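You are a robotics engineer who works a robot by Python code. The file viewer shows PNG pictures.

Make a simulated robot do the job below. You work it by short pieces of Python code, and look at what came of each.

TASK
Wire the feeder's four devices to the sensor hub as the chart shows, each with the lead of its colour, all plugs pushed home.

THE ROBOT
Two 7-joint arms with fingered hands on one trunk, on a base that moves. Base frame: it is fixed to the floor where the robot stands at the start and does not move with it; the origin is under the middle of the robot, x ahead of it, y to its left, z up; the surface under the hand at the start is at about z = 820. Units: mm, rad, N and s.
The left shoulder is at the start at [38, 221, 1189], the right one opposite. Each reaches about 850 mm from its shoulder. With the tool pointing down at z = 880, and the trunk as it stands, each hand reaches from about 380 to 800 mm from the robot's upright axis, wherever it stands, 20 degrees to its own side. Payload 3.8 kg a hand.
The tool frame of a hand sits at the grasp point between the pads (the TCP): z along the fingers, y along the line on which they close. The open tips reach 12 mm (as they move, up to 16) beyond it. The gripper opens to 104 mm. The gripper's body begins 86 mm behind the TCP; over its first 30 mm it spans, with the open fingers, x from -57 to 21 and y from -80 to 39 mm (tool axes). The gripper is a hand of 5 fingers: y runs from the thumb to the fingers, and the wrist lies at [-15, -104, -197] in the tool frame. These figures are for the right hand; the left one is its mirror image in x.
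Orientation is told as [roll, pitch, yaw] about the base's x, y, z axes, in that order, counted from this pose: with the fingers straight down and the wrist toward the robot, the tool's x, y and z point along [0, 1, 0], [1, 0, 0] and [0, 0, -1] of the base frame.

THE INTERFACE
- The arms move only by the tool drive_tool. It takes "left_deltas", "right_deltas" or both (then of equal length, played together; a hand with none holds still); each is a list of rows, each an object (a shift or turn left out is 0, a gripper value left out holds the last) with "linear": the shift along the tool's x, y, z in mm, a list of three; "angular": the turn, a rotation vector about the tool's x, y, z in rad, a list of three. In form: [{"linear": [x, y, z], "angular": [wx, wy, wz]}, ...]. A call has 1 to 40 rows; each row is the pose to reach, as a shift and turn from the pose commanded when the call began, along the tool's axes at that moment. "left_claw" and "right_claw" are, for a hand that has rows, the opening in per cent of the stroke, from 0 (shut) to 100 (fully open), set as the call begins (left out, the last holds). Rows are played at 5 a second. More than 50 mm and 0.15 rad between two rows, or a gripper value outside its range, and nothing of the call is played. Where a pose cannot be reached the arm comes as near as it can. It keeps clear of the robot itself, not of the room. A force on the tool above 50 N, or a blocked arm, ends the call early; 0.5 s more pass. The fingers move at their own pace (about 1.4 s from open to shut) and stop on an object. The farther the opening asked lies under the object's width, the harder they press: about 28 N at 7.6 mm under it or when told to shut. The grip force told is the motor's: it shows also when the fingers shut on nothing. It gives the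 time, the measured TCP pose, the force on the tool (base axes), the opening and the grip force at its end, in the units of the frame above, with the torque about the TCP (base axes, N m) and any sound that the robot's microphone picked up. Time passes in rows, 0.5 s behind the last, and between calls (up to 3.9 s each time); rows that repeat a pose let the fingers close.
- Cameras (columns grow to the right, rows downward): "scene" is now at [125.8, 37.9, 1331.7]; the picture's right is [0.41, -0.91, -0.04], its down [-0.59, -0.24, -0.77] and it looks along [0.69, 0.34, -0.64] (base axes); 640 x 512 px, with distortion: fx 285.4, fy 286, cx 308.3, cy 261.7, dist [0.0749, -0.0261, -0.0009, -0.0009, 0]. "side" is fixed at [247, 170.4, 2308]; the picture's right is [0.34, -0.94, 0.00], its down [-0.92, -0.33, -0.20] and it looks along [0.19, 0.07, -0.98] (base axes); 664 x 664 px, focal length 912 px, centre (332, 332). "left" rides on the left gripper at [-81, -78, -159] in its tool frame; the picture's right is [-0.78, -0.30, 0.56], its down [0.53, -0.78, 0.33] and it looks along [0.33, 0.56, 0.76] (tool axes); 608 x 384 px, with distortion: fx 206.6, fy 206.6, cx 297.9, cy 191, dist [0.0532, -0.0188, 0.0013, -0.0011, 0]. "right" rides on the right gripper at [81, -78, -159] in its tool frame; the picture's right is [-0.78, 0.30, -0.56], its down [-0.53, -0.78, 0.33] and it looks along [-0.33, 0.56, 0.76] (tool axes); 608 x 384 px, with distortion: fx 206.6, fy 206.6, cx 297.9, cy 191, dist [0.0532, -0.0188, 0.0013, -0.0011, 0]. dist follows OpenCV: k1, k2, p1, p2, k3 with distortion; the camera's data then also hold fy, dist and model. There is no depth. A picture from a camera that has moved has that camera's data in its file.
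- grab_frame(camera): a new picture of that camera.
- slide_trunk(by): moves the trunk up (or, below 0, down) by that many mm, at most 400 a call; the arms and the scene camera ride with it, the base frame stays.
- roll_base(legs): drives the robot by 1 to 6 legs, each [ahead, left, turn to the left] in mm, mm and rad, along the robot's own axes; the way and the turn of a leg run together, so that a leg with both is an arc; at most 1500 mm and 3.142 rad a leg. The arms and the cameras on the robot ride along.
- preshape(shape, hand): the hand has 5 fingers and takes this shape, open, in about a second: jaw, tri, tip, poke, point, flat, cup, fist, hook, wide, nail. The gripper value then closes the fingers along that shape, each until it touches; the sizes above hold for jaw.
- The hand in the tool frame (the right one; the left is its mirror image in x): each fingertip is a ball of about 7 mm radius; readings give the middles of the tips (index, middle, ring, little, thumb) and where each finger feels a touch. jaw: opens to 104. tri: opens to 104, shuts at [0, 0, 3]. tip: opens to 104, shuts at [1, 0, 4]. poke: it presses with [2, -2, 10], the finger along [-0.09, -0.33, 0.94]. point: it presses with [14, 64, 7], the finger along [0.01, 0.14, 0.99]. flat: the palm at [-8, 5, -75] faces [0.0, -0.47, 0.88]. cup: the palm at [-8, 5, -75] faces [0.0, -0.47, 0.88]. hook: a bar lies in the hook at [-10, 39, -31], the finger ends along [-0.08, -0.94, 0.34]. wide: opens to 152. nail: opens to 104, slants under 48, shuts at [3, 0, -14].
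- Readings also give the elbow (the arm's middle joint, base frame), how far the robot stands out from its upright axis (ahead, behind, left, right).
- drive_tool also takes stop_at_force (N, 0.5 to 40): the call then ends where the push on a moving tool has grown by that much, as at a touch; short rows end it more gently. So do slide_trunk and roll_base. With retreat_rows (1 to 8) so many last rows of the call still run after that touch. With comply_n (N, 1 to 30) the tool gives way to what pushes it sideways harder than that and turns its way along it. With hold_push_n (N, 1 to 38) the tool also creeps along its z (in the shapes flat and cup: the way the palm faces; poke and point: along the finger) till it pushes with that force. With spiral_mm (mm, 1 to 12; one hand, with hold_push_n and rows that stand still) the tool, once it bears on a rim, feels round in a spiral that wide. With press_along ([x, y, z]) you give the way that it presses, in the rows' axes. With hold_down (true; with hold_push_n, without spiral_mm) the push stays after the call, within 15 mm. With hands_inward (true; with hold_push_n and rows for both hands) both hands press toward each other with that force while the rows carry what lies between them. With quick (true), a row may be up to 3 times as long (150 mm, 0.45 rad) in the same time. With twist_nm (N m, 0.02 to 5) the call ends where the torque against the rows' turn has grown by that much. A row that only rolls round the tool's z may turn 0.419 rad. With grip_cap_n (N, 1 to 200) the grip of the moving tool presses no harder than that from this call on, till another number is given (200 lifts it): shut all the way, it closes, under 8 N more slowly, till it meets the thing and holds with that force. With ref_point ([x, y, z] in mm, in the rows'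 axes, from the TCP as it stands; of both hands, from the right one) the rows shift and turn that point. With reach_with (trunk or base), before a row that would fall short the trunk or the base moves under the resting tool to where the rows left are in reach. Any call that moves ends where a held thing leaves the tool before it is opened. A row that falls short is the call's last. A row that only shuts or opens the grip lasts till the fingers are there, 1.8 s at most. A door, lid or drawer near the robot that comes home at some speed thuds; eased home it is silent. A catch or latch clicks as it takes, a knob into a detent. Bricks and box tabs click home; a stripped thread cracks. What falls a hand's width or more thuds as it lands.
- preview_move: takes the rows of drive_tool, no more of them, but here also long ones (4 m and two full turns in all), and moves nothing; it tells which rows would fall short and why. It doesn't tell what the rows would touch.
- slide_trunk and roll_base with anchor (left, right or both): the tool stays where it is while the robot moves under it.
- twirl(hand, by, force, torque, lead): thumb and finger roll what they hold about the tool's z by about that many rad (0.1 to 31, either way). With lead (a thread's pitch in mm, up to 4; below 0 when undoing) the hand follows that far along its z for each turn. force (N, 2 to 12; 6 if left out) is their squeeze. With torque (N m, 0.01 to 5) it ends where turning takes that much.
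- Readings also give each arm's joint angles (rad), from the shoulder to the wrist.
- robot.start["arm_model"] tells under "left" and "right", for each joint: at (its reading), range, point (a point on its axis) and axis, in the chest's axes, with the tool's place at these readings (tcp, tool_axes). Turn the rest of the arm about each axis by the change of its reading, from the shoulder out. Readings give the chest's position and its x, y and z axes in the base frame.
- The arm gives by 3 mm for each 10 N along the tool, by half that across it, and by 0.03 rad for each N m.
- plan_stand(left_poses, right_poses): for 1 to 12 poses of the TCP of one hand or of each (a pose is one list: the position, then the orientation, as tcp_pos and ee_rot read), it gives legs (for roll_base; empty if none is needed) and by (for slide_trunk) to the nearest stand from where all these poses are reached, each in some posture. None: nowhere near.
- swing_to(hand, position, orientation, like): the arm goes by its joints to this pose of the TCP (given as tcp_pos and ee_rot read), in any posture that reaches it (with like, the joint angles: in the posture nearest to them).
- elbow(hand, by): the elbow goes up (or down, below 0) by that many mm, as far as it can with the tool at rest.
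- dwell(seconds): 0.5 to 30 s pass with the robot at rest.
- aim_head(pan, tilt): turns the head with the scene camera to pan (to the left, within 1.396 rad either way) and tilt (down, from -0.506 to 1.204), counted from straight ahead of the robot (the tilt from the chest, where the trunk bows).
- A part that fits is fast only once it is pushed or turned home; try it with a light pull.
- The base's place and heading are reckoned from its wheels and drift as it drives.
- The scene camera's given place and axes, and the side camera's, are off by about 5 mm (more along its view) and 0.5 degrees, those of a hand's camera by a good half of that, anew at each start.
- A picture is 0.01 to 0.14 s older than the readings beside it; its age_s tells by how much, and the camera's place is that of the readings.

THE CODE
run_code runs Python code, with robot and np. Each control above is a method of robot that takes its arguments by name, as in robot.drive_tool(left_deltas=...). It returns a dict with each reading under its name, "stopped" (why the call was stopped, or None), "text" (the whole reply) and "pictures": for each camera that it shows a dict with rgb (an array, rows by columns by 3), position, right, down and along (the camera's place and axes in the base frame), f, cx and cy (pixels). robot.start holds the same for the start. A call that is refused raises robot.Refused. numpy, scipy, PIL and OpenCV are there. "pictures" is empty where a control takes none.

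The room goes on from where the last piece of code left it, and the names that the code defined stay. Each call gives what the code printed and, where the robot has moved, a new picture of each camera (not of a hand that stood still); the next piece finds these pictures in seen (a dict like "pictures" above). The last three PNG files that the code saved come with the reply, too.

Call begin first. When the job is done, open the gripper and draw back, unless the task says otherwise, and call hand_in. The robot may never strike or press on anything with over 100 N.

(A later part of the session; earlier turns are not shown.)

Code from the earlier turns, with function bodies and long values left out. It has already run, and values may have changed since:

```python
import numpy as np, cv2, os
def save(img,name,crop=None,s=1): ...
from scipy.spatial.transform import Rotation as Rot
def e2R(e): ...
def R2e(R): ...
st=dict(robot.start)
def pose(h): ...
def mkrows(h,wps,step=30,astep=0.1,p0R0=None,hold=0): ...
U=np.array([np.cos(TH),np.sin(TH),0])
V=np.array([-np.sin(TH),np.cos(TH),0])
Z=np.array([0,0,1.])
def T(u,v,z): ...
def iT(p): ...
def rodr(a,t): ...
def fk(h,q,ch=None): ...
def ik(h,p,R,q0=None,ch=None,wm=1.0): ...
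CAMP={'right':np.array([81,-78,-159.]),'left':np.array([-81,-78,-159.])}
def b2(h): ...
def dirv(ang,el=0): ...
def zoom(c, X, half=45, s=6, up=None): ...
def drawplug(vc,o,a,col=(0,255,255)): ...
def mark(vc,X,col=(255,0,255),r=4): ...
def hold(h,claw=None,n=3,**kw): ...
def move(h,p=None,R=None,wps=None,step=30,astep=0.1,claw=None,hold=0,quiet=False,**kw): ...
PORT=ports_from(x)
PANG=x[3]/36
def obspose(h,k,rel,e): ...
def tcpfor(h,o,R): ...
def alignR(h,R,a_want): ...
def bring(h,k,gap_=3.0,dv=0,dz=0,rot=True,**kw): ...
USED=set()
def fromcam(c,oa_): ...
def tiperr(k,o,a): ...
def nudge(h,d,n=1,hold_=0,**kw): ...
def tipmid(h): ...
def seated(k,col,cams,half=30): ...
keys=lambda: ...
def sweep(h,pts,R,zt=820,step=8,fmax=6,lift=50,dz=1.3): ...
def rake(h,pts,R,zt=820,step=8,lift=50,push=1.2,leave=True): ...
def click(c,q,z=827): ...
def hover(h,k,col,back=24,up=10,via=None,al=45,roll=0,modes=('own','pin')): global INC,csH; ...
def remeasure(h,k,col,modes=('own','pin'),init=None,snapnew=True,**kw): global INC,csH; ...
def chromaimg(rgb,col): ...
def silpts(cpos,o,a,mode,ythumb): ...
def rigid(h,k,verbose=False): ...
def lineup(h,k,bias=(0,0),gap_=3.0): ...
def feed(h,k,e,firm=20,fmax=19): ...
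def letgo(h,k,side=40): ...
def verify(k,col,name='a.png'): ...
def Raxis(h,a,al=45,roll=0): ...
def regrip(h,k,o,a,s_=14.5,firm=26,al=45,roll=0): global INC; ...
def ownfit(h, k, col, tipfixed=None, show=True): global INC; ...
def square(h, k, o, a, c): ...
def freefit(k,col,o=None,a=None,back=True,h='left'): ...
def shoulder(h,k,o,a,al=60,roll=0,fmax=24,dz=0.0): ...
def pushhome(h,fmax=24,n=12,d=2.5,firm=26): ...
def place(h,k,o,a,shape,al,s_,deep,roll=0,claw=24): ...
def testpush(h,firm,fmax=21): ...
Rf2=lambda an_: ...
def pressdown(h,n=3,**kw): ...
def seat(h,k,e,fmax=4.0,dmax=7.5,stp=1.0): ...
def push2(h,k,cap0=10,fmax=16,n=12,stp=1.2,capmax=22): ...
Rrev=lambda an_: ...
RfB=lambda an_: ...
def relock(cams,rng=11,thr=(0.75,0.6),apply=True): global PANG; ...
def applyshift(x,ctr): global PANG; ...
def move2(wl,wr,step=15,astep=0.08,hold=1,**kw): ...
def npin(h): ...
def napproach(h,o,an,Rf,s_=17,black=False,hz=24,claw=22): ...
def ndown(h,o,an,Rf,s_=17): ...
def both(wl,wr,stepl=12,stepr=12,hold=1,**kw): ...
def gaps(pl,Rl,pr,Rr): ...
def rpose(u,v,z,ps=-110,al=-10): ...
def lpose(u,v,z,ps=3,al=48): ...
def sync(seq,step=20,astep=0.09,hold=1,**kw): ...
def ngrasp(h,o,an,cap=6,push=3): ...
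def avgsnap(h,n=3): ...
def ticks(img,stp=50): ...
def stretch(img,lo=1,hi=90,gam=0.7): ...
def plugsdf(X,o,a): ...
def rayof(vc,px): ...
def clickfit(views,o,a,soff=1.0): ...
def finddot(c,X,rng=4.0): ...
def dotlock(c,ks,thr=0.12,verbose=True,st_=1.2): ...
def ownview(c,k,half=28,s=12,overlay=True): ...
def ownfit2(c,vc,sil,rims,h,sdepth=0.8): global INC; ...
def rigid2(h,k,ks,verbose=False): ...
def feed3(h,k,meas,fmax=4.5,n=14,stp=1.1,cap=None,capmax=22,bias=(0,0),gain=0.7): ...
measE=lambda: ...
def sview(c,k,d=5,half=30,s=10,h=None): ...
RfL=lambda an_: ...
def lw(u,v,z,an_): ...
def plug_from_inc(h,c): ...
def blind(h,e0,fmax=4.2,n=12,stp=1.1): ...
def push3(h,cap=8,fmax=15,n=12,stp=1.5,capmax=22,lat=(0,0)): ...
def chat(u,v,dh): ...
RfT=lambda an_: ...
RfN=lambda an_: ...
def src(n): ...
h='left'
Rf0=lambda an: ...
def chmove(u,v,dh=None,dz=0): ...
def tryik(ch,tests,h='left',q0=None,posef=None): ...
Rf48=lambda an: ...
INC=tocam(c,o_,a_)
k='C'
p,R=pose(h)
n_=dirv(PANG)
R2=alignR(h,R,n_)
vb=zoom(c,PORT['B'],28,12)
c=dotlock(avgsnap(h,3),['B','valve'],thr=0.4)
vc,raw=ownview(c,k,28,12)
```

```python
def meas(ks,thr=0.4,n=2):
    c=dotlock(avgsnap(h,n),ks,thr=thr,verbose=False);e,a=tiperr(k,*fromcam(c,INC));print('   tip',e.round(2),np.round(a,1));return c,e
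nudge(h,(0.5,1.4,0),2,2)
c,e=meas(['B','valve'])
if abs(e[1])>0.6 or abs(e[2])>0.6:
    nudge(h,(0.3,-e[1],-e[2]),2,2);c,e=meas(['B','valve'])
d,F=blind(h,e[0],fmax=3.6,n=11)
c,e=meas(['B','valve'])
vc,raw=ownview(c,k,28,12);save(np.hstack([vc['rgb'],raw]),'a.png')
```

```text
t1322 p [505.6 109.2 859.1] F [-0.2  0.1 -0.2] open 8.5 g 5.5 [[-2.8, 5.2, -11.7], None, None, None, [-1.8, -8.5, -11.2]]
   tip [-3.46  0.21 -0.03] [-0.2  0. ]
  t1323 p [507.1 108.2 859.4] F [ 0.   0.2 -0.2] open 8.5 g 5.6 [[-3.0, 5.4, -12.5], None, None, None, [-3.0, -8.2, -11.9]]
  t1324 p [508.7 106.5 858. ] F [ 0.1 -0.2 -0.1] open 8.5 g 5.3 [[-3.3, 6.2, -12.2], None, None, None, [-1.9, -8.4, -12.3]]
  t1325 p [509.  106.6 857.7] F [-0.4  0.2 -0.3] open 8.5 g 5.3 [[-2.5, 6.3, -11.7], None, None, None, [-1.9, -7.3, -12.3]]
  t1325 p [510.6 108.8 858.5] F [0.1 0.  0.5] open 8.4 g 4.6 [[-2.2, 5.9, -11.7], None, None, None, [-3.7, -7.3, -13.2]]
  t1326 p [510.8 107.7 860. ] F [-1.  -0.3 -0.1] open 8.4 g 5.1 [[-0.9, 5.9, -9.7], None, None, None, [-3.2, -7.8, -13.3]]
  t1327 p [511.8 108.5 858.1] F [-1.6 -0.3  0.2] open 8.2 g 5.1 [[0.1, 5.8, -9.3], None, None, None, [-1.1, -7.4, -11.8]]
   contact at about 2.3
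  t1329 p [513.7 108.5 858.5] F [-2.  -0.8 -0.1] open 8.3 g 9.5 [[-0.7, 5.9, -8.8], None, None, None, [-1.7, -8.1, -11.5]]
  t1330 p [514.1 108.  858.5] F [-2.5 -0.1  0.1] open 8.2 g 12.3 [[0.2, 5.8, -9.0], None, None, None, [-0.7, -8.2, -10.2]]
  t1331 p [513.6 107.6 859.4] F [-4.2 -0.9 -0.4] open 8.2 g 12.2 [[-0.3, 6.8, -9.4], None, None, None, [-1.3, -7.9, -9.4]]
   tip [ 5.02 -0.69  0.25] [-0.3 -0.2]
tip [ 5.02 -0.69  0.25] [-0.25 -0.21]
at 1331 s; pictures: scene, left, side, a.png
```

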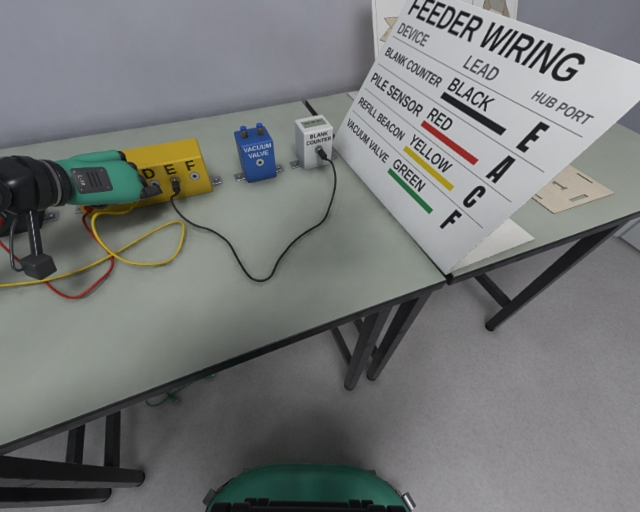

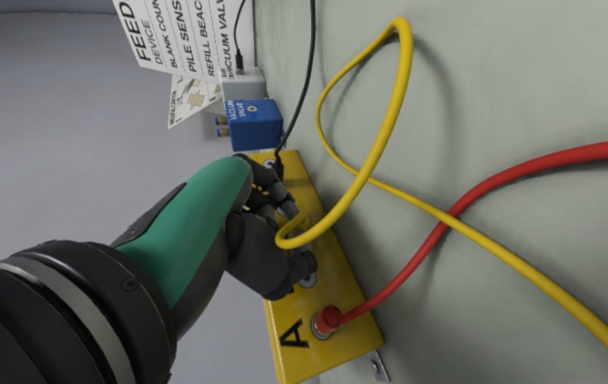

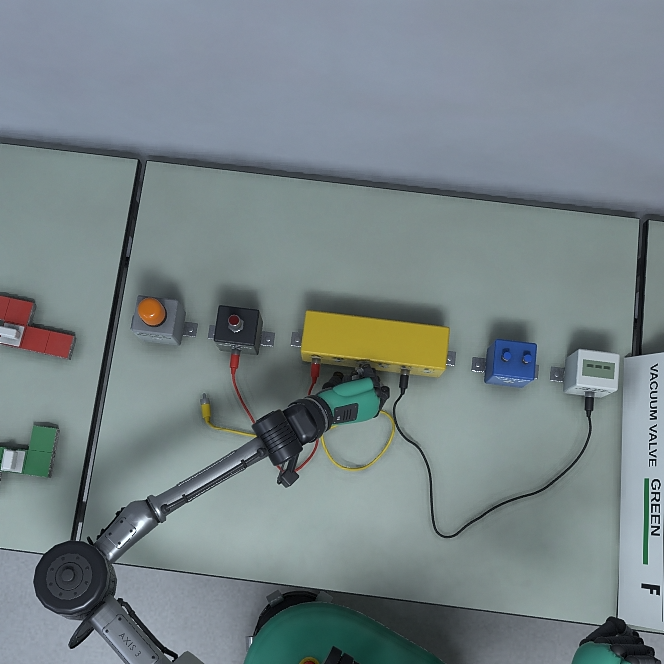

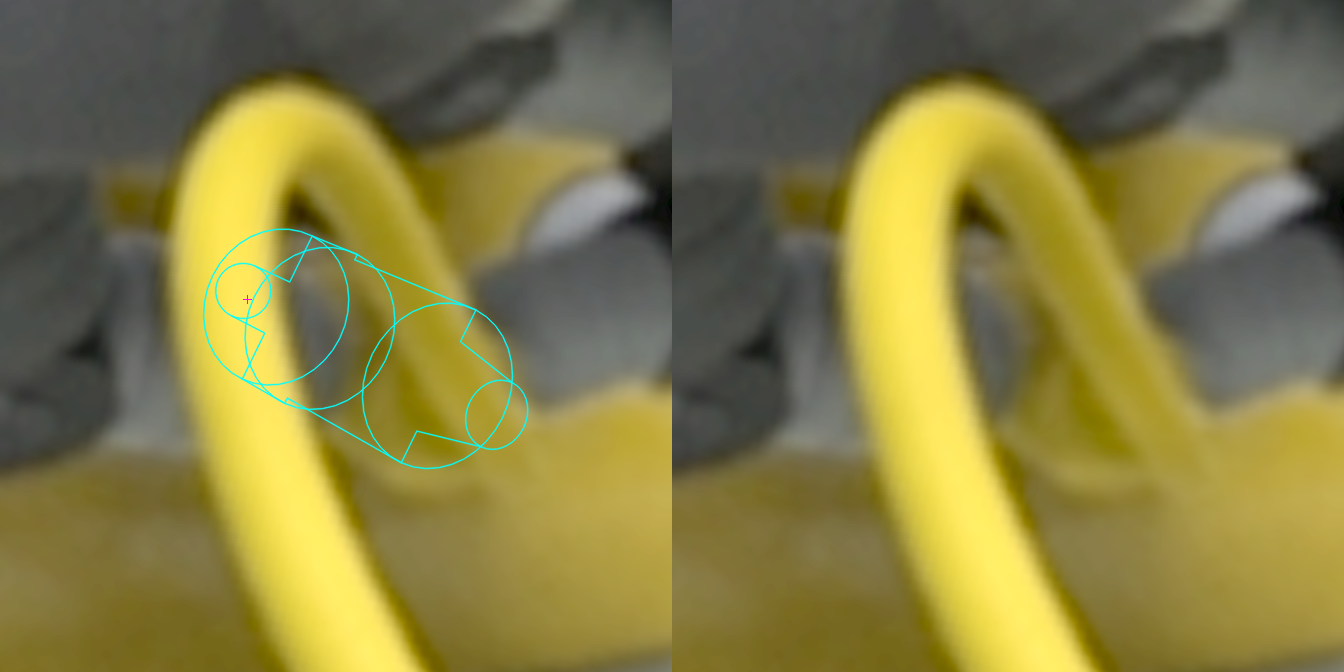

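```python
pr,Rr=obspose('right','C',(-45,-125,195),(-33,29,-3))
pl,Rl=pose('left');print(iT(pr).round());gaps(pl,Rl,pr,Rr)
p0,R0=pose('right');print(iT(p0),R2e(R0),R2e(Rr))
wps=[(T(300,-200,1120),R0@Rot.from_rotvec(Rot.from_matrix(R0.T@Rr).as_rotvec()*0.5).as_matrix()),(pr+Z*90-U*40,Rr),(pr,Rr)]
q=np.array(st['right_joint angles'])
for p_,R_ in wps:
    q,e1,e2,m=ik('right',p_,R_,q,wm=0.1);print(q.round(2),round(e1),round(m,2),iT(fk('right',q)[2][3]).round(),iT(fk('right',q)[2][5]).round())
rows=mkrows('right',wps,50,0.15);print(robot.preview_move(right_deltas=rows)['text'])
```

```text
[431. -88. 887.]
  ik 0 0.58 0 0.12 gap 125 (18, 'hub') (55, 'valve')
[ 169.97 -248.79 1237.8 ] [0. 0. 0.] [ 0.73  0.78 -0.66]
[ 2.36  0.27 -1.57  1.51  1.47 -1.89  0.83] 0 0.12 [  39. -347. 1243.] [ 251. -107. 1317.]
[ 2.05 -0.09 -1.62  0.88  1.68 -1.66  1.15] 0 0.31 [ 111. -260. 1158.] [ 392.  -94. 1201.]
[ 1.84 -0.28 -1.59  0.53  1.48 -1.56  0.99] 0 0.12 [ 123. -208. 1099.] [ 432.  -94. 1111.]
right hand would fall short: row 17, 18, 19 (row 17: the arm is stretched; short by 36.0 mm and 0.122 rad; no clear posture reaches the last pose from here; it does with the base 200.0 mm ahead and 0.0 to the left; with reach_with the robot looks for a place from which the rows are in reach)
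right fingertips at the last pose, as now bent (base frame): [[521.0, 146.0, 1129.0], [512.0, 109.0, 1151.0], [502.0, 93.0, 1145.0], [497.0, 82.0, 1140.0], [493.0, 141.0, 1162.0]]
at 1331 s; pictures: scene, side
```

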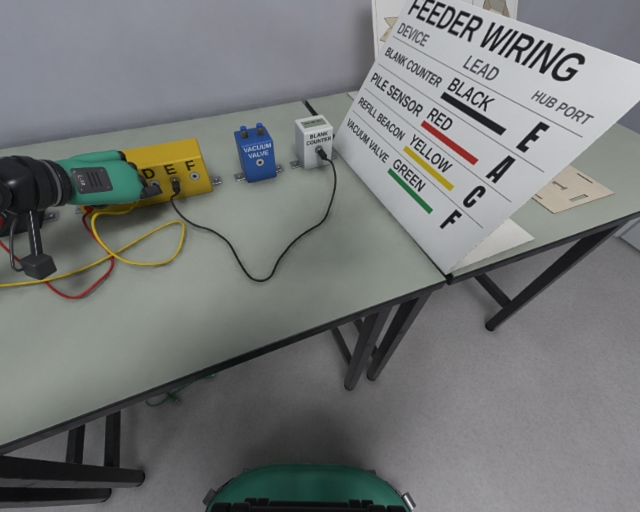

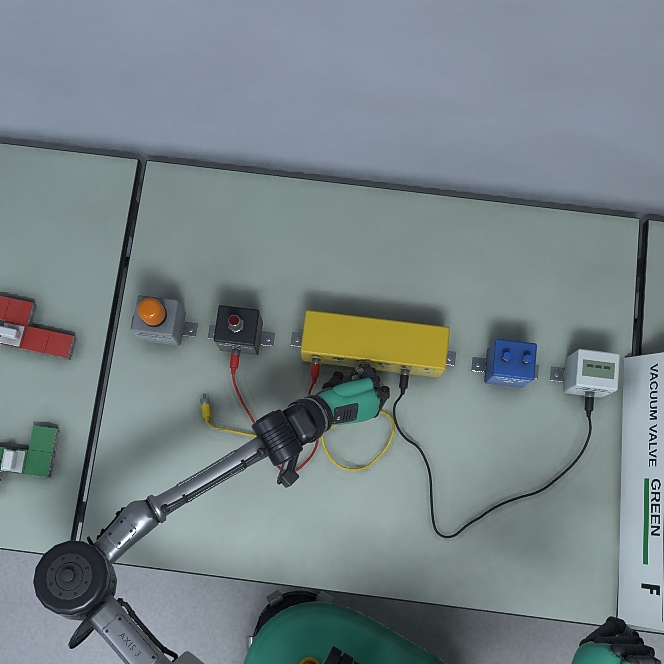

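```python
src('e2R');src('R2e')
R0=np.array([[0,1,0],[1,0,0],[0,0,-1]],float).T
print(R2e(pose('right')[1]),st['right_ee_rot'])
pa,Ra_=pose('right');q=np.array(st['right_joint angles']);print(fk('right',q)[0]-pa,Rot.from_matrix(fk('right',q)[1].T@Ra_).magnitude())
pr,Rr=obspose('right','C',(-45,-125,195),(-33,29,-3))
wps=[(T(300,-200,1120),Ra_@Rot.from_rotvec(Rot.from_matrix(Ra_.T@Rr).as_rotvec()*0.5).as_matrix()),(pr+Z*90-U*40,Rr),(pr,Rr)]
rows=mkrows('right',wps,50,0.15);print(robot.preview_move(right_deltas=rows)['text'])
```

```text
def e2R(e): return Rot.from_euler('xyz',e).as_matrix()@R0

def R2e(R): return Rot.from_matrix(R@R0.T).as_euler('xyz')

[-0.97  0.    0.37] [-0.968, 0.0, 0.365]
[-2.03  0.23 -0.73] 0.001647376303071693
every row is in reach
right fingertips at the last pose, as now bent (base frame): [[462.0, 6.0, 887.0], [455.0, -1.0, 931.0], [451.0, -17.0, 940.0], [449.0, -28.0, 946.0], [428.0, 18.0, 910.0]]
at 1331 s; pictures: scene, side
```

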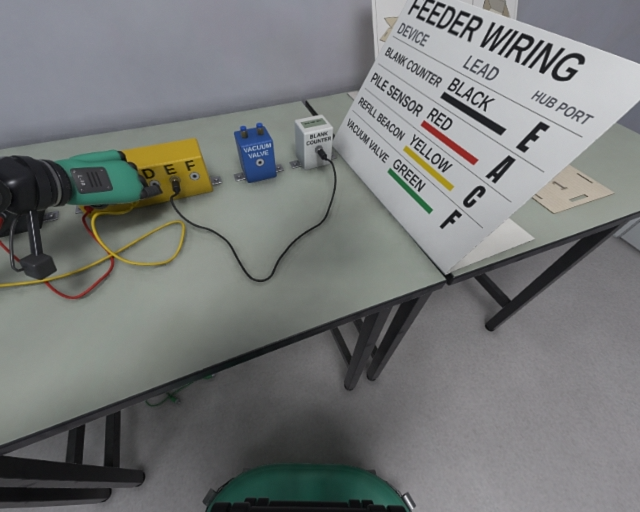

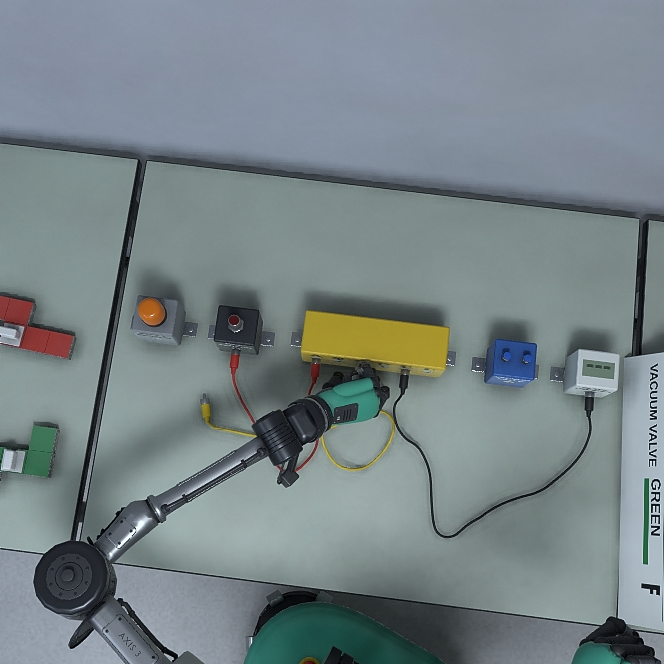

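```python
nudge(h,(-1,0,0),1,2)
wps=[wps[0],(pr+Z*90-U*40,Rr),(pr+Z*10-U*15,Rr)]
r=move('right',wps=wps,step=25,astep=0.08,hold=3);b2('left')
cr=avgsnap('right',3)
cr=dotlock(cr,['D','F','valve'],thr=0.4)
c,e=meas(['B','valve']);o_,a_=fromcam(c,INC)
vr=zoom(cr,PORT[k]-dirv(PANG)*15,32,10);vr['rgb']=stretch(vr['rgb'],0.5,99,0.7);raw=vr['rgb'].copy();drawplug(vr,o_,a_);mark(vr,PORT[k])
save(np.hstack([vr['rgb'],ticks(raw)]),'a.png')
```

```text
t1331 p [513.5 107.9 859.4] F [-1.7 -1.6 -0.1] open 8.1 g 11.9 [[0.2, 6.5, -8.4], None, None, None, [-2.3, -7.4, -10.5]]
R t1337 p [414.  -85.7 897. ] F [0.3 0.9 0.5] open 27.0 g 0.0 elb [ 123. -240. 1117.] q [ 1.9  -0.17 -1.66  0.76  1.59 -1.56  1.1 ]
L t1337 p [515.6 108.  858.2] F [-2.2 -0.3  0.7] open 8.1 g 9.1 elb [ 154.  443. 1058.] q [ 1.26  1.42 -1.23  1.94  1.3  -0.44 -0.89]
right dots {'D': 0.64, 'F': 0.53, 'valve': 0.38} [ 0.1 -1.8  1.5] res 0.21
   tip [ 5.57 -0.27  0.46] [-0.2 -0.2]
at 1337 s; pictures: scene, right, side, a.png
```

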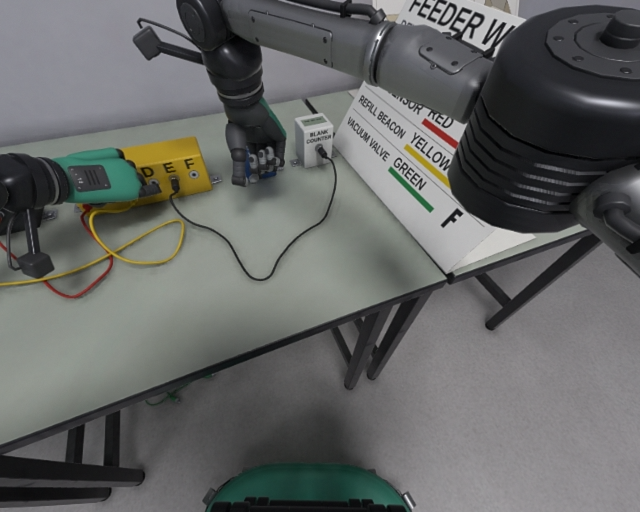

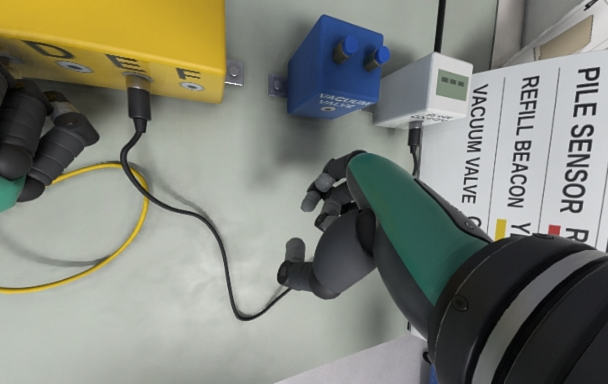

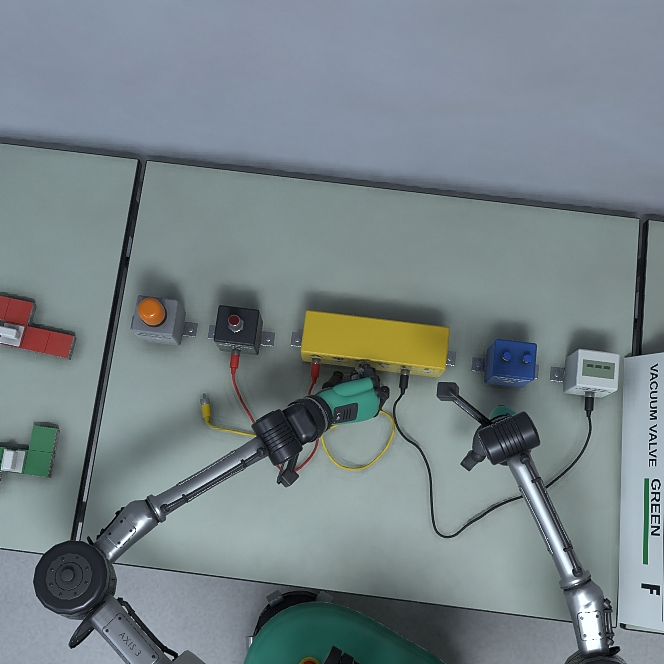

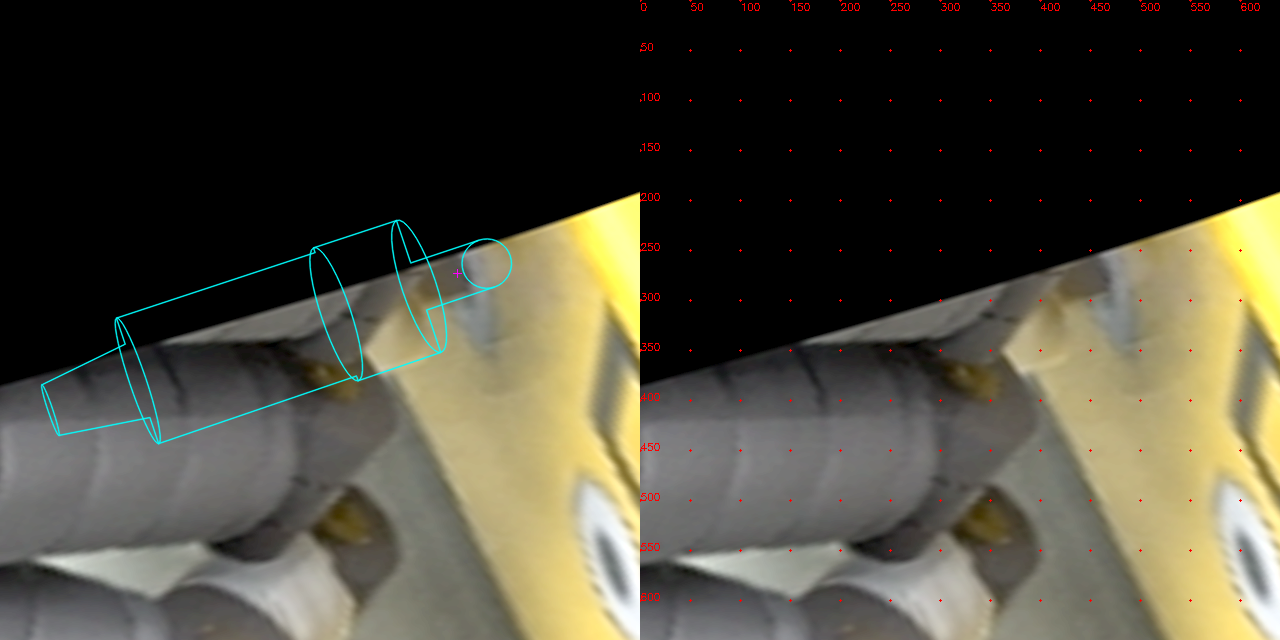

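```python
pa,Ra_=pose('right');cp_=pa+Ra_@CAMP['right'];Rt=rodr(np.array(cr['down']),-0.25)@Ra_
pt=cp_-Rt@CAMP['right']+Z*5;print(iT(pt));gaps(*pose('left'),pt,Rt)
r=move('right',pt,Rt,step=12,astep=0.05,hold=3);b2('left')
def rview(k,o_,a_,ks=('D','F','valve'),name='a.png'):
    cr=dotlock(avgsnap('right',3),list(ks),thr=0.35)
    vr=zoom(cr,PORT[k]-dirv(PANG)*15,32,10);vr['rgb']=stretch(vr['rgb'],0.5,99,0.7);raw=vr['rgb'].copy();drawplug(vr,o_,a_);mark(vr,PORT[k])
    save(np.hstack([vr['rgb'],ticks(raw)]),name);return cr,vr
cr,vr=rview(k,PORT[k]-dirv(PANG)*5,dirv(PANG))
```

```text
[411.99 -39.54 890.2 ]
  ik 0 0.58 0 0.27 gap 106 (16, 'hub') (72, 'valve')
R t1339 p [412.8 -40.6 889.8] F [-0.2  0.7  0. ] open 27.0 g 0.1 elb [ 122. -256. 1096.] q [ 1.82 -0.12 -1.55  0.81  1.66 -1.45  1.15]
L t1339 p [515.6 107.9 858.2] F [-2.6 -1.1  0.3] open 8.2 g 11.9 elb [ 154.  443. 1058.] q [ 1.26  1.42 -1.23  1.94  1.31 -0.44 -0.89]
right dots {'D': 0.58, 'F': 0.52, 'valve': 0.44} [-0.3 -0.8 -1.1] res 0.12
at 1339 s; pictures: scene, right, side, a.png
```

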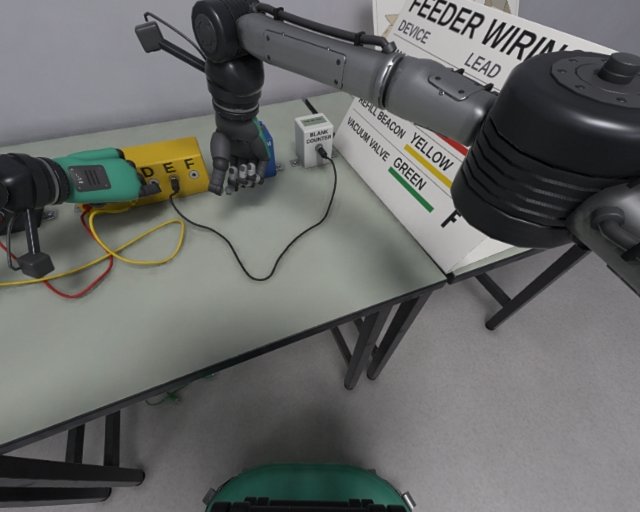

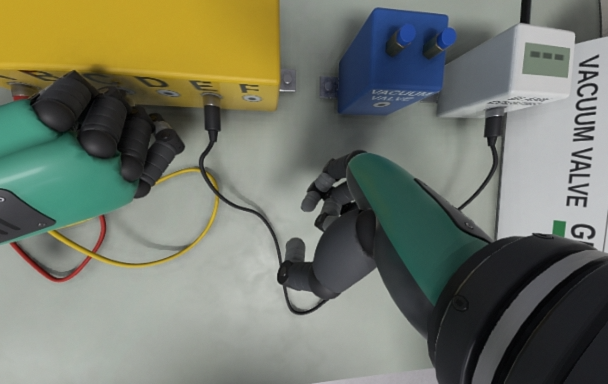

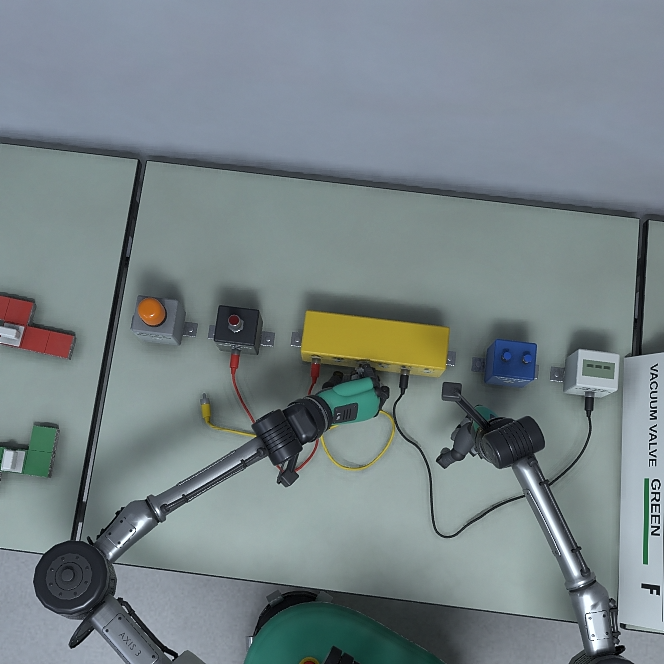

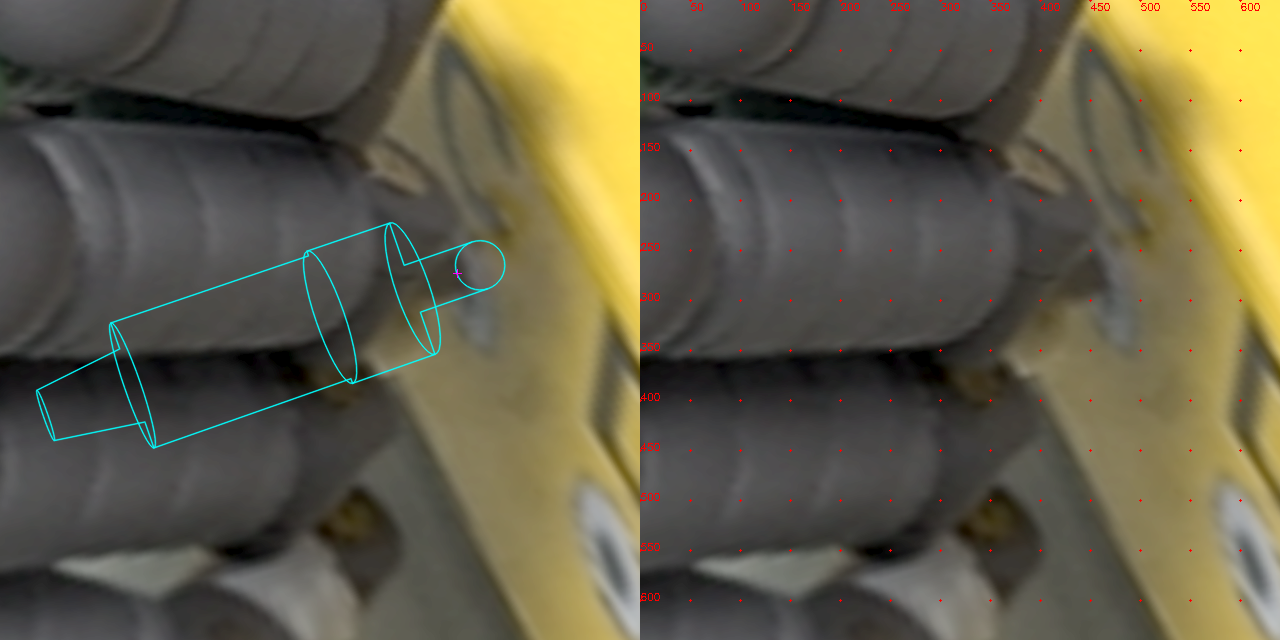

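```python
ok,F=push3(h,cap=12,fmax=15,n=10,stp=1.5,lat=(0,0.1))
c,e=meas(['B','valve'])
cr,vr=rview(k,PORT[k]-dirv(PANG)*0,dirv(PANG))
```

```text
t1339 p [515.5 108.1 858. ] F [-3.8 -1.  -0.2] open 8.2 g 11.9 [[-1.0, 5.7, -9.6], None, None, None, [-0.7, -7.8, -10.3]]
  t1340 p [515.9 108.  858.4] F [-5.8 -0.8 -0.7] open 8.3 g 12.3 [[-0.1, 6.6, -8.8], None, None, None, [-1.4, -7.8, -9.7]]
  t1341 p [515.1 108.  859.9] F [-6.3 -0.9  0.1] open 8.3 g 12.1 [[0.1, 6.4, -9.3], None, None, None, [-0.6, -8.6, -10.1]]
  t1342 p [519.3 107.4 860.4] F [-8.3 -1.2  0. ] open 8.4 g 14.1 [[0.1, 6.0, -9.2], None, None, None, [-1.7, -8.5, -9.9]]
  t1342 p [520.7 110.3 861.2] F [-5.1  2.4  1.2] open 8.5 g 15.7 [[-10.2, 4.7, -12.6], None, None, None, [-4.2, -7.9, -9.7]]
  t1343 p [519.3 107.8 860. ] F [-8.4  0.5 -0.1] open 6.9 g 15.9 [[-1.1, 5.7, -9.4], None, None, None, [-1.3, -7.2, -9.3]]
  t1344 p [520.7 106.4 859.6] F [-9.1 -0.2  0. ] open 7.6 g 16.0 [[-1.3, 6.1, -8.4], None, None, None, [-1.2, -7.7, -8.7]]
  t1344 p [523.2 107.4 860.5] F [-9.3 -0.9  0. ] open 7.7 g 16.1 [[-2.1, 6.2, -6.9], None, None, None, [-1.7, -7.5, -8.2]]
  ! heard: snap
  t1345 p [524.8 107.  860.6] F [-8.4 -0.4  0.6] open 7.8 g 18.2 [[-0.8, 6.2, -7.7], None, None, None, [-1.7, -8.6, -9.2]]
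 push3 snap True cap 18
   tip [16.44 -2.19  1.5 ] [-0.4 -0.3]
right dots {'D': 0.5, 'F': 0.53, 'valve': 0.33} [-1.2 -0.3  0.4] res 0.10
at 1345 s; pictures: scene, left, side, a.png
```

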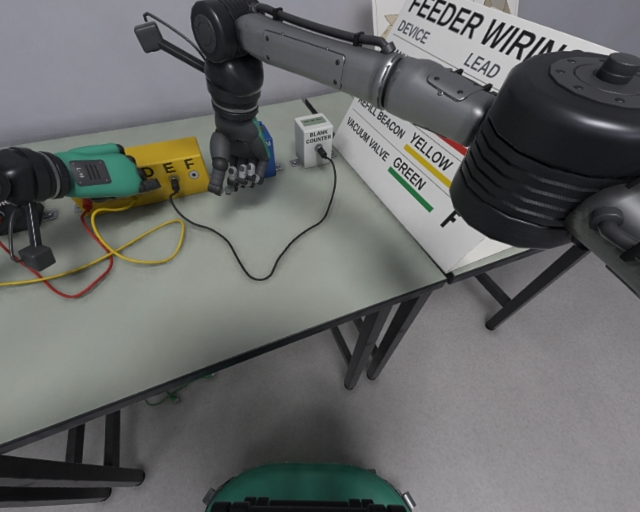

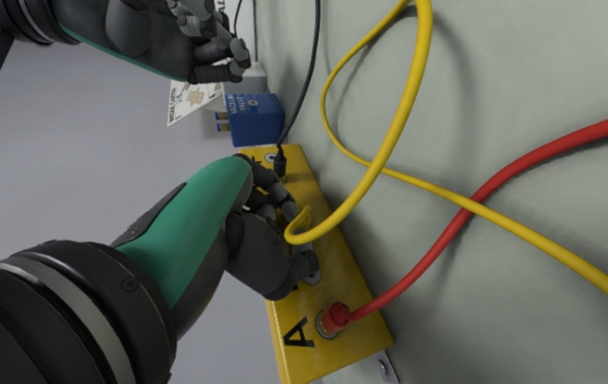

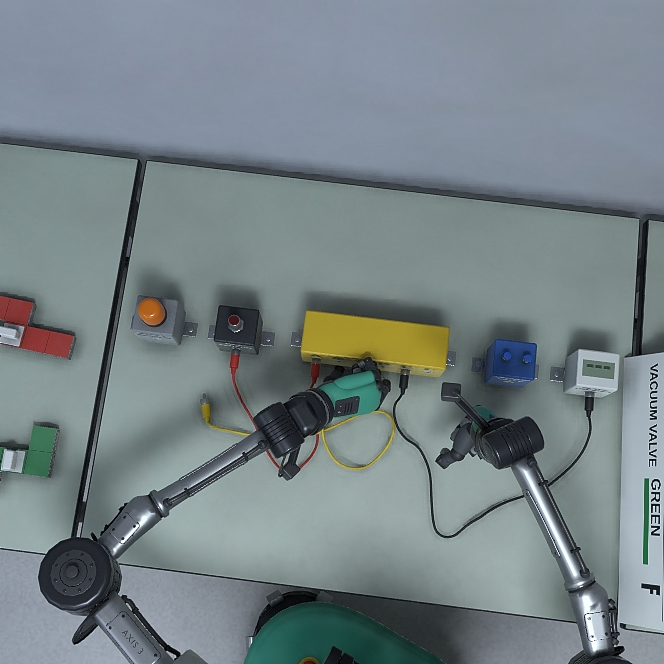

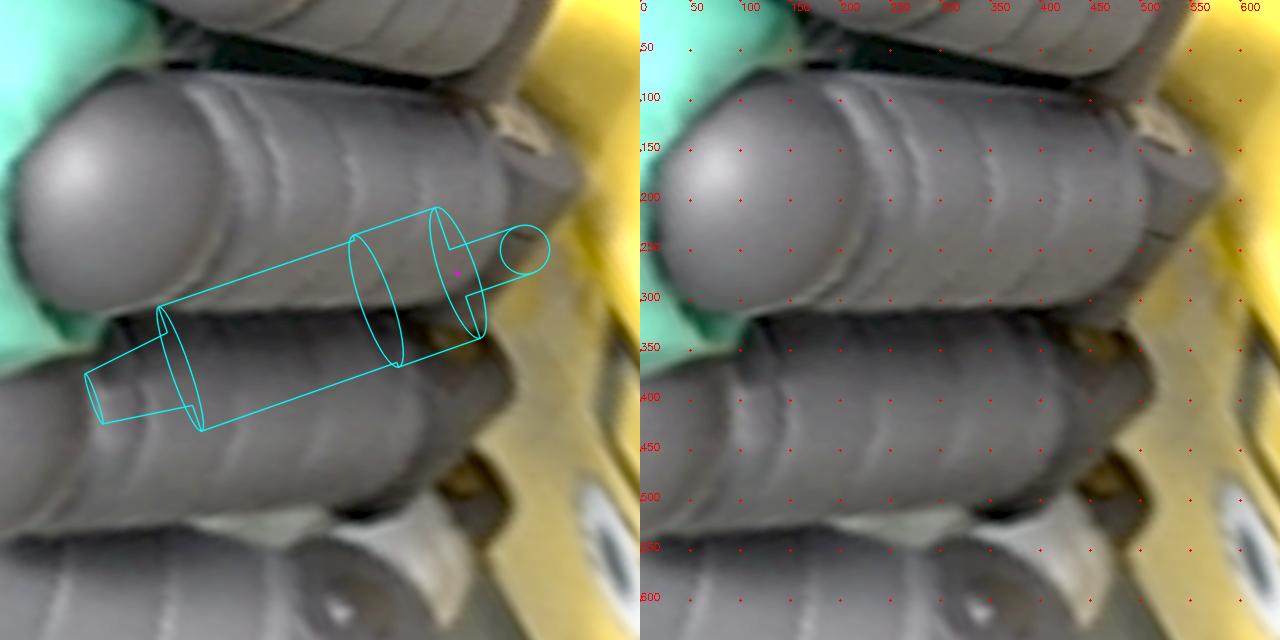

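```python
nudge(h,(1.0,0,0),1,2)
r,F=nudge(h,(-4,0,0),2,2)
for i in range(4):
    if F[0]>1.8:break
    r,F=nudge(h,(-1.2,0,0),1,2)
nudge(h,(1.0,0,0),1,1)
hold(h,26,6)
p,R=pose(h)
r=move(h,wps=[(p-U*4+Z*25,R),(p-U*20+Z*70+V*15,R),(p-U*30+Z*110+V*90,R)],step=7,hold=2,stop_at_force=6)
USED.add('C')
cr,vr=rview(k,PORT[k],dirv(PANG),ks=('B','D','F','valve'))
```

```text
t1346 p [525.  107.1 860.9] F [-10.9  -0.5  -0.1] open 7.8 g 18.2 [[-2.1, 5.4, -8.4], None, None, None, [-1.8, -8.7, -8.5]]
  t1347 p [524.8 107.2 860.9] F [-2.9 -1.5  0.3] open 7.5 g 18.0 [[-1.7, 6.1, -7.8], None, None, None, [-2.1, -7.8, -8.5]]
  t1348 p [523.1 107.7 859.1] F [-1.7  0.3  1.6] open 6.6 g 18.0 [[-0.1, 6.3, -8.0], None, None, None, [0.0, -8.2, -7.8]]
  t1349 p [523.7 107.4 860. ] F [-0.6  0.5  0.4] open 7.7 g 7.9 [[-1.2, 5.6, -7.8], None, None, None, [-1.4, -8.1, -9.1]]
  t1349 p [523.5 107.5 860.2] F [ 1.  -0.3 -0.3] open 7.8 g 8.2 [[-0.9, 6.0, -8.9], None, None, None, [-1.9, -7.7, -10.4]]
  t1350 p [523.2 108.4 861. ] F [ 3.3 -0.8  0.4] open 6.8 g 18.1 [[0.1, 6.1, -7.6], None, None, None, [-1.3, -8.1, -7.6]]
  t1351 p [523.2 108.4 861. ] F [ 1.9 -1.6 -0.5] open 6.8 g 17.7 [[-0.3, 5.8, -8.1], None, None, None, [-1.2, -7.8, -8.4]]
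L t1360 p [490.8 198.  968.1] F [ 0.2 -0.2  0.8] open 27.1 g 0.1 elb [  80.  477. 1105.] q [ 1.37  1.73 -1.09  2.    1.88 -0.63 -1.31]
right dots {'B': 0.41, 'D': 0.45, 'F': 0.53, 'valve': 0.41} [-0.2 -0.9 -0.7] res 0.30
at 1360 s; pictures: scene, left, side, a.png
```

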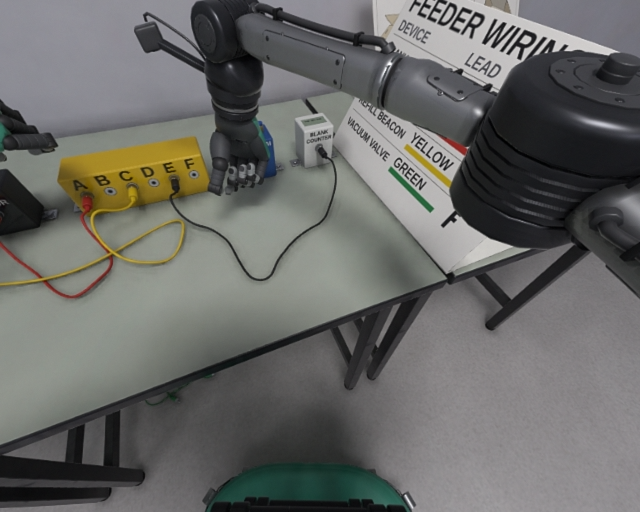

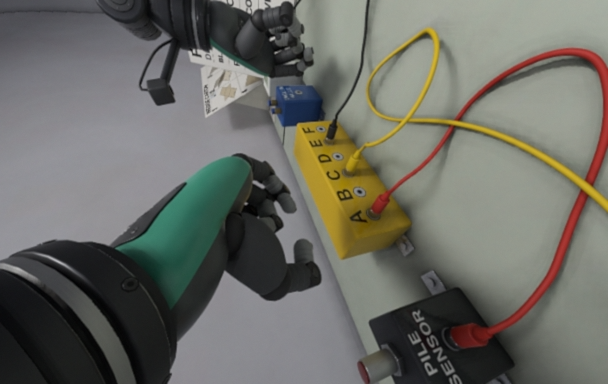

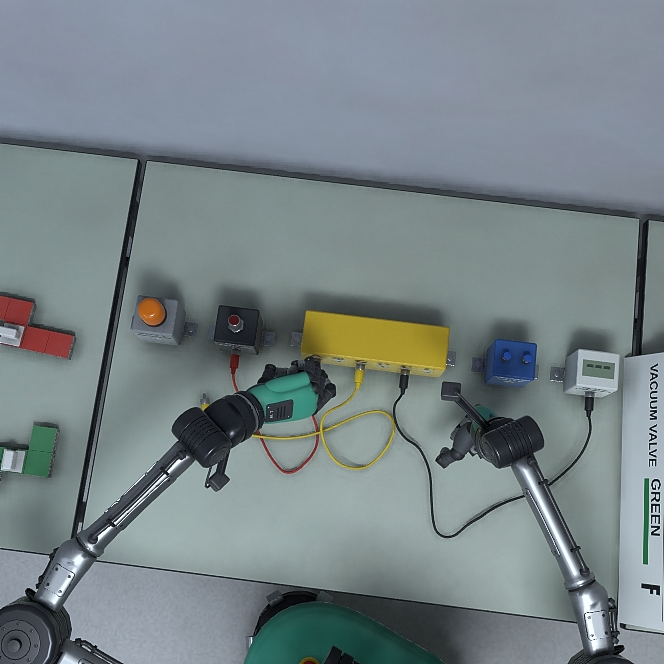

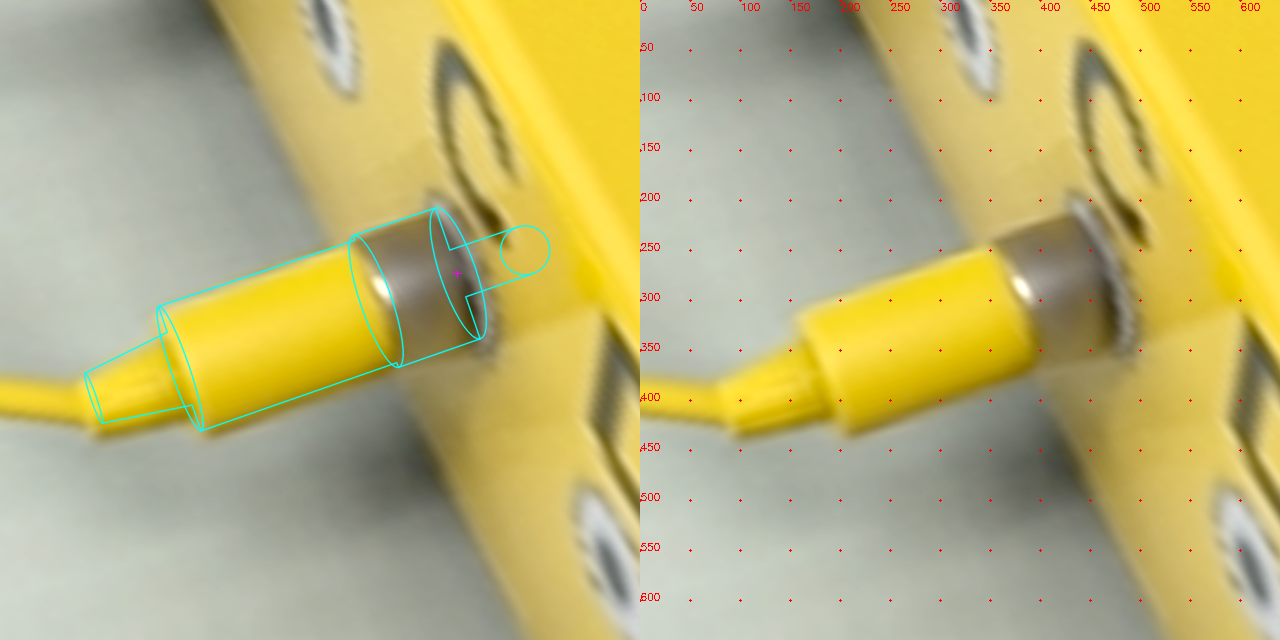

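```python
def flush(cr,ks,name='a.png',half=26,s=8):
    ims=[]
    for kk in ks:
        vr=zoom(cr,PORT[kk]-dirv(PANG)*15,half,s);vr['rgb']=stretch(vr['rgb'],0.5,99,0.7);raw=vr['rgb'].copy();drawplug(vr,PORT[kk],dirv(PANG));ims.append(np.vstack([raw,vr['rgb']]))
    save(np.hstack(ims),name)
flush(cr,['A','E','counter'])
r=move('right',wps=[(pose('right')[0]+Z*120-U*40,None),wps[0],(T(200,-230,1200),e2R([-0.6,0.2,0.2]))],step=35,astep=0.1)
```

```text
R t1364 p [ 198.8 -230.3 1201.7] F [ 0.9 -0.7 -0.6] open 27.0 g 0.0 elb [ -47. -384. 1287.] q [ 2.65  0.51 -1.54  1.77  1.69 -1.93  0.57]
at 1364 s; pictures: scene, right, side, a.png
```

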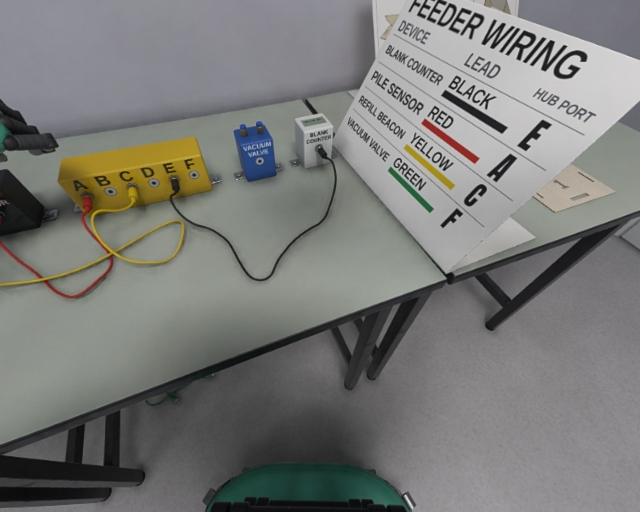

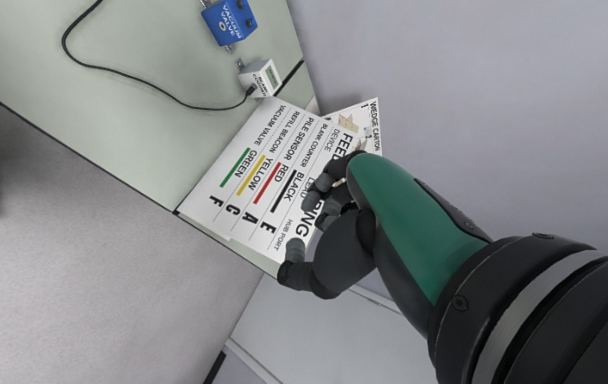

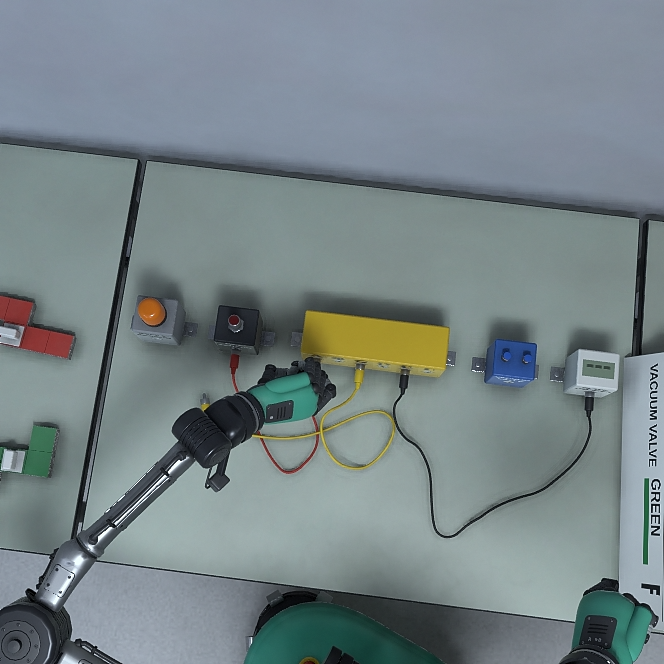

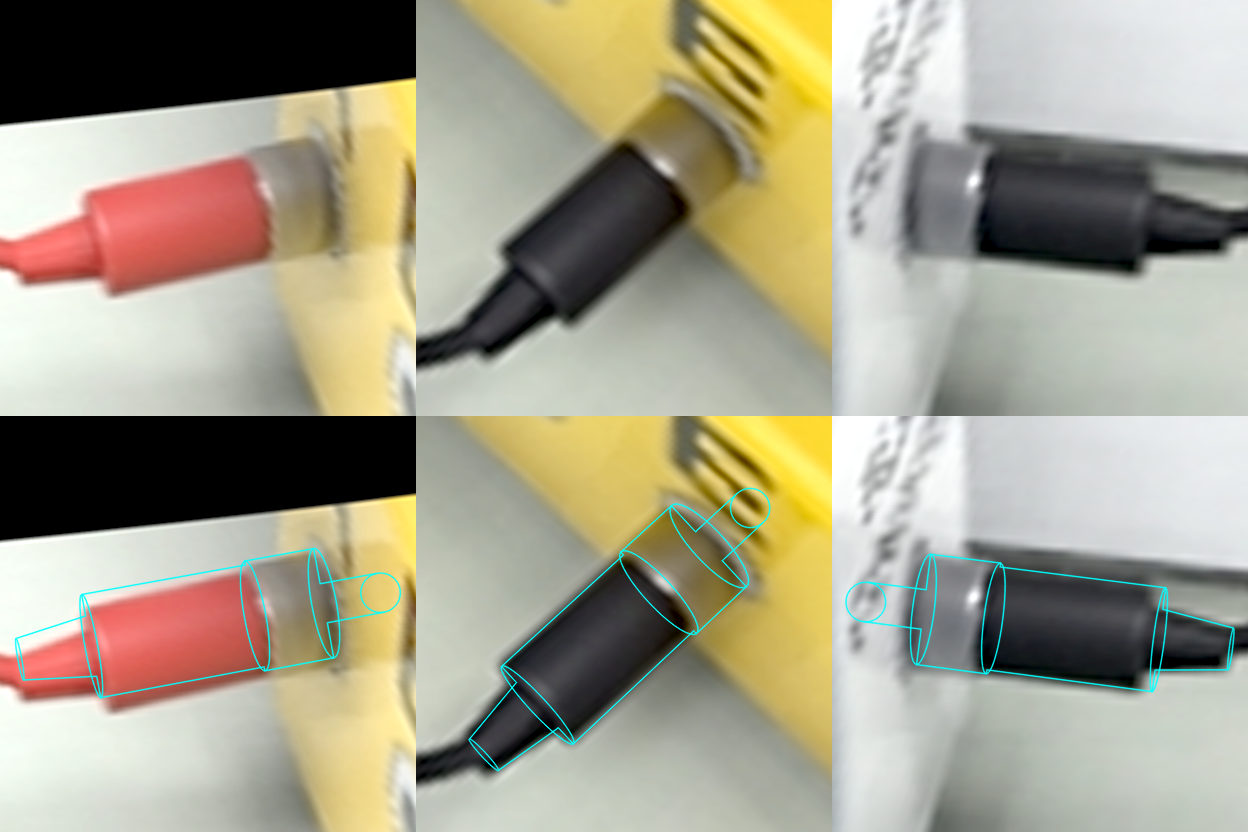

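```python
tests=[(400,350,900,15,48),(395,350,827,15,48),(470,440,890,1,48),(510,440,865,1,48)]
for a in [(-150,230,0),(-150,300,0),(-170,260,0)]:
    print(a);tryik(chmove(*a),tests,q0=[1.3,1.2,-1.2,1.8,1.2,-0.5,-0.8])
r=move(h,*lpose(450,60,1080,5,40),step=30)
```

```text
(-150, 230, 0)
    (400, 350, 900, 15, 48) [ 1.4   1.09 -1.31  2.19  0.71 -0.79 -0.25] 0.0 0.32 [  73.  695. 1030.]
    (395, 350, 827, 15, 48) [ 1.18  1.06 -1.29  2.14  0.47 -0.7  -0.19] 0.0 0.37 [ 64. 690. 994.]
    (470, 440, 890, 1, 48) [ 1.33  1.14 -1.19  1.78  1.65 -0.59 -1.39] 0.0 0.74 [  57.  704. 1030.]
    (510, 440, 865, 1, 48) [ 1.26  0.99 -1.1   1.57  1.67 -0.63 -1.53] 0.0 0.94 [  85.  680. 1004.]
(-150, 300, 0)
    (400, 350, 900, 15, 48) [ 1.5   0.87 -1.42  2.14  0.59 -0.92 -0.08] 0.0 0.38 [ 126.  722. 1029.]
    (395, 350, 827, 15, 48) [ 1.26  0.84 -1.39  2.09  0.36 -0.85 -0.06] 0.0 0.43 [111. 718. 980.]
    (470, 440, 890, 1, 48) [ 1.39  1.01 -1.25  1.82  1.36 -0.59 -1.07] 0.0 0.7 [  90.  752. 1023.]
    (510, 440, 865, 1, 48) [ 1.29  0.87 -1.15  1.61  1.41 -0.61 -1.25] 0.0 0.9 [110. 725. 996.]
(-170, 260, 0)
    (400, 350, 900, 15, 48) [ 1.49  0.96 -1.39  2.1   0.68 -0.81 -0.2 ] 0.0 0.42 [  85.  702. 1033.]
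    (395, 350, 827, 15, 48) [ 1.25  0.93 -1.35  2.05  0.46 -0.74 -0.16] 0.0 0.46 [ 74. 697. 989.]
    (470, 440, 890, 1, 48) [ 1.35  1.03 -1.18  1.71  1.55 -0.61 -1.31] 0.0 0.8 [  64.  715. 1020.]
    (510, 440, 865, 1, 48) [ 1.25  0.87 -1.05  1.5   1.56 -0.67 -1.47] 0.0 1.02 [ 88. 685. 990.]
L t1366 p [ 463.1   59.4 1071.1] F [ 0.1 -0.6  0.3] open 27.1 g 0.1 elb [ 192.  404. 1081.] q [ 1.58  1.23 -0.89  2.01  1.41 -1.18 -0.59]
at 1366 s; pictures: scene, left, side
```

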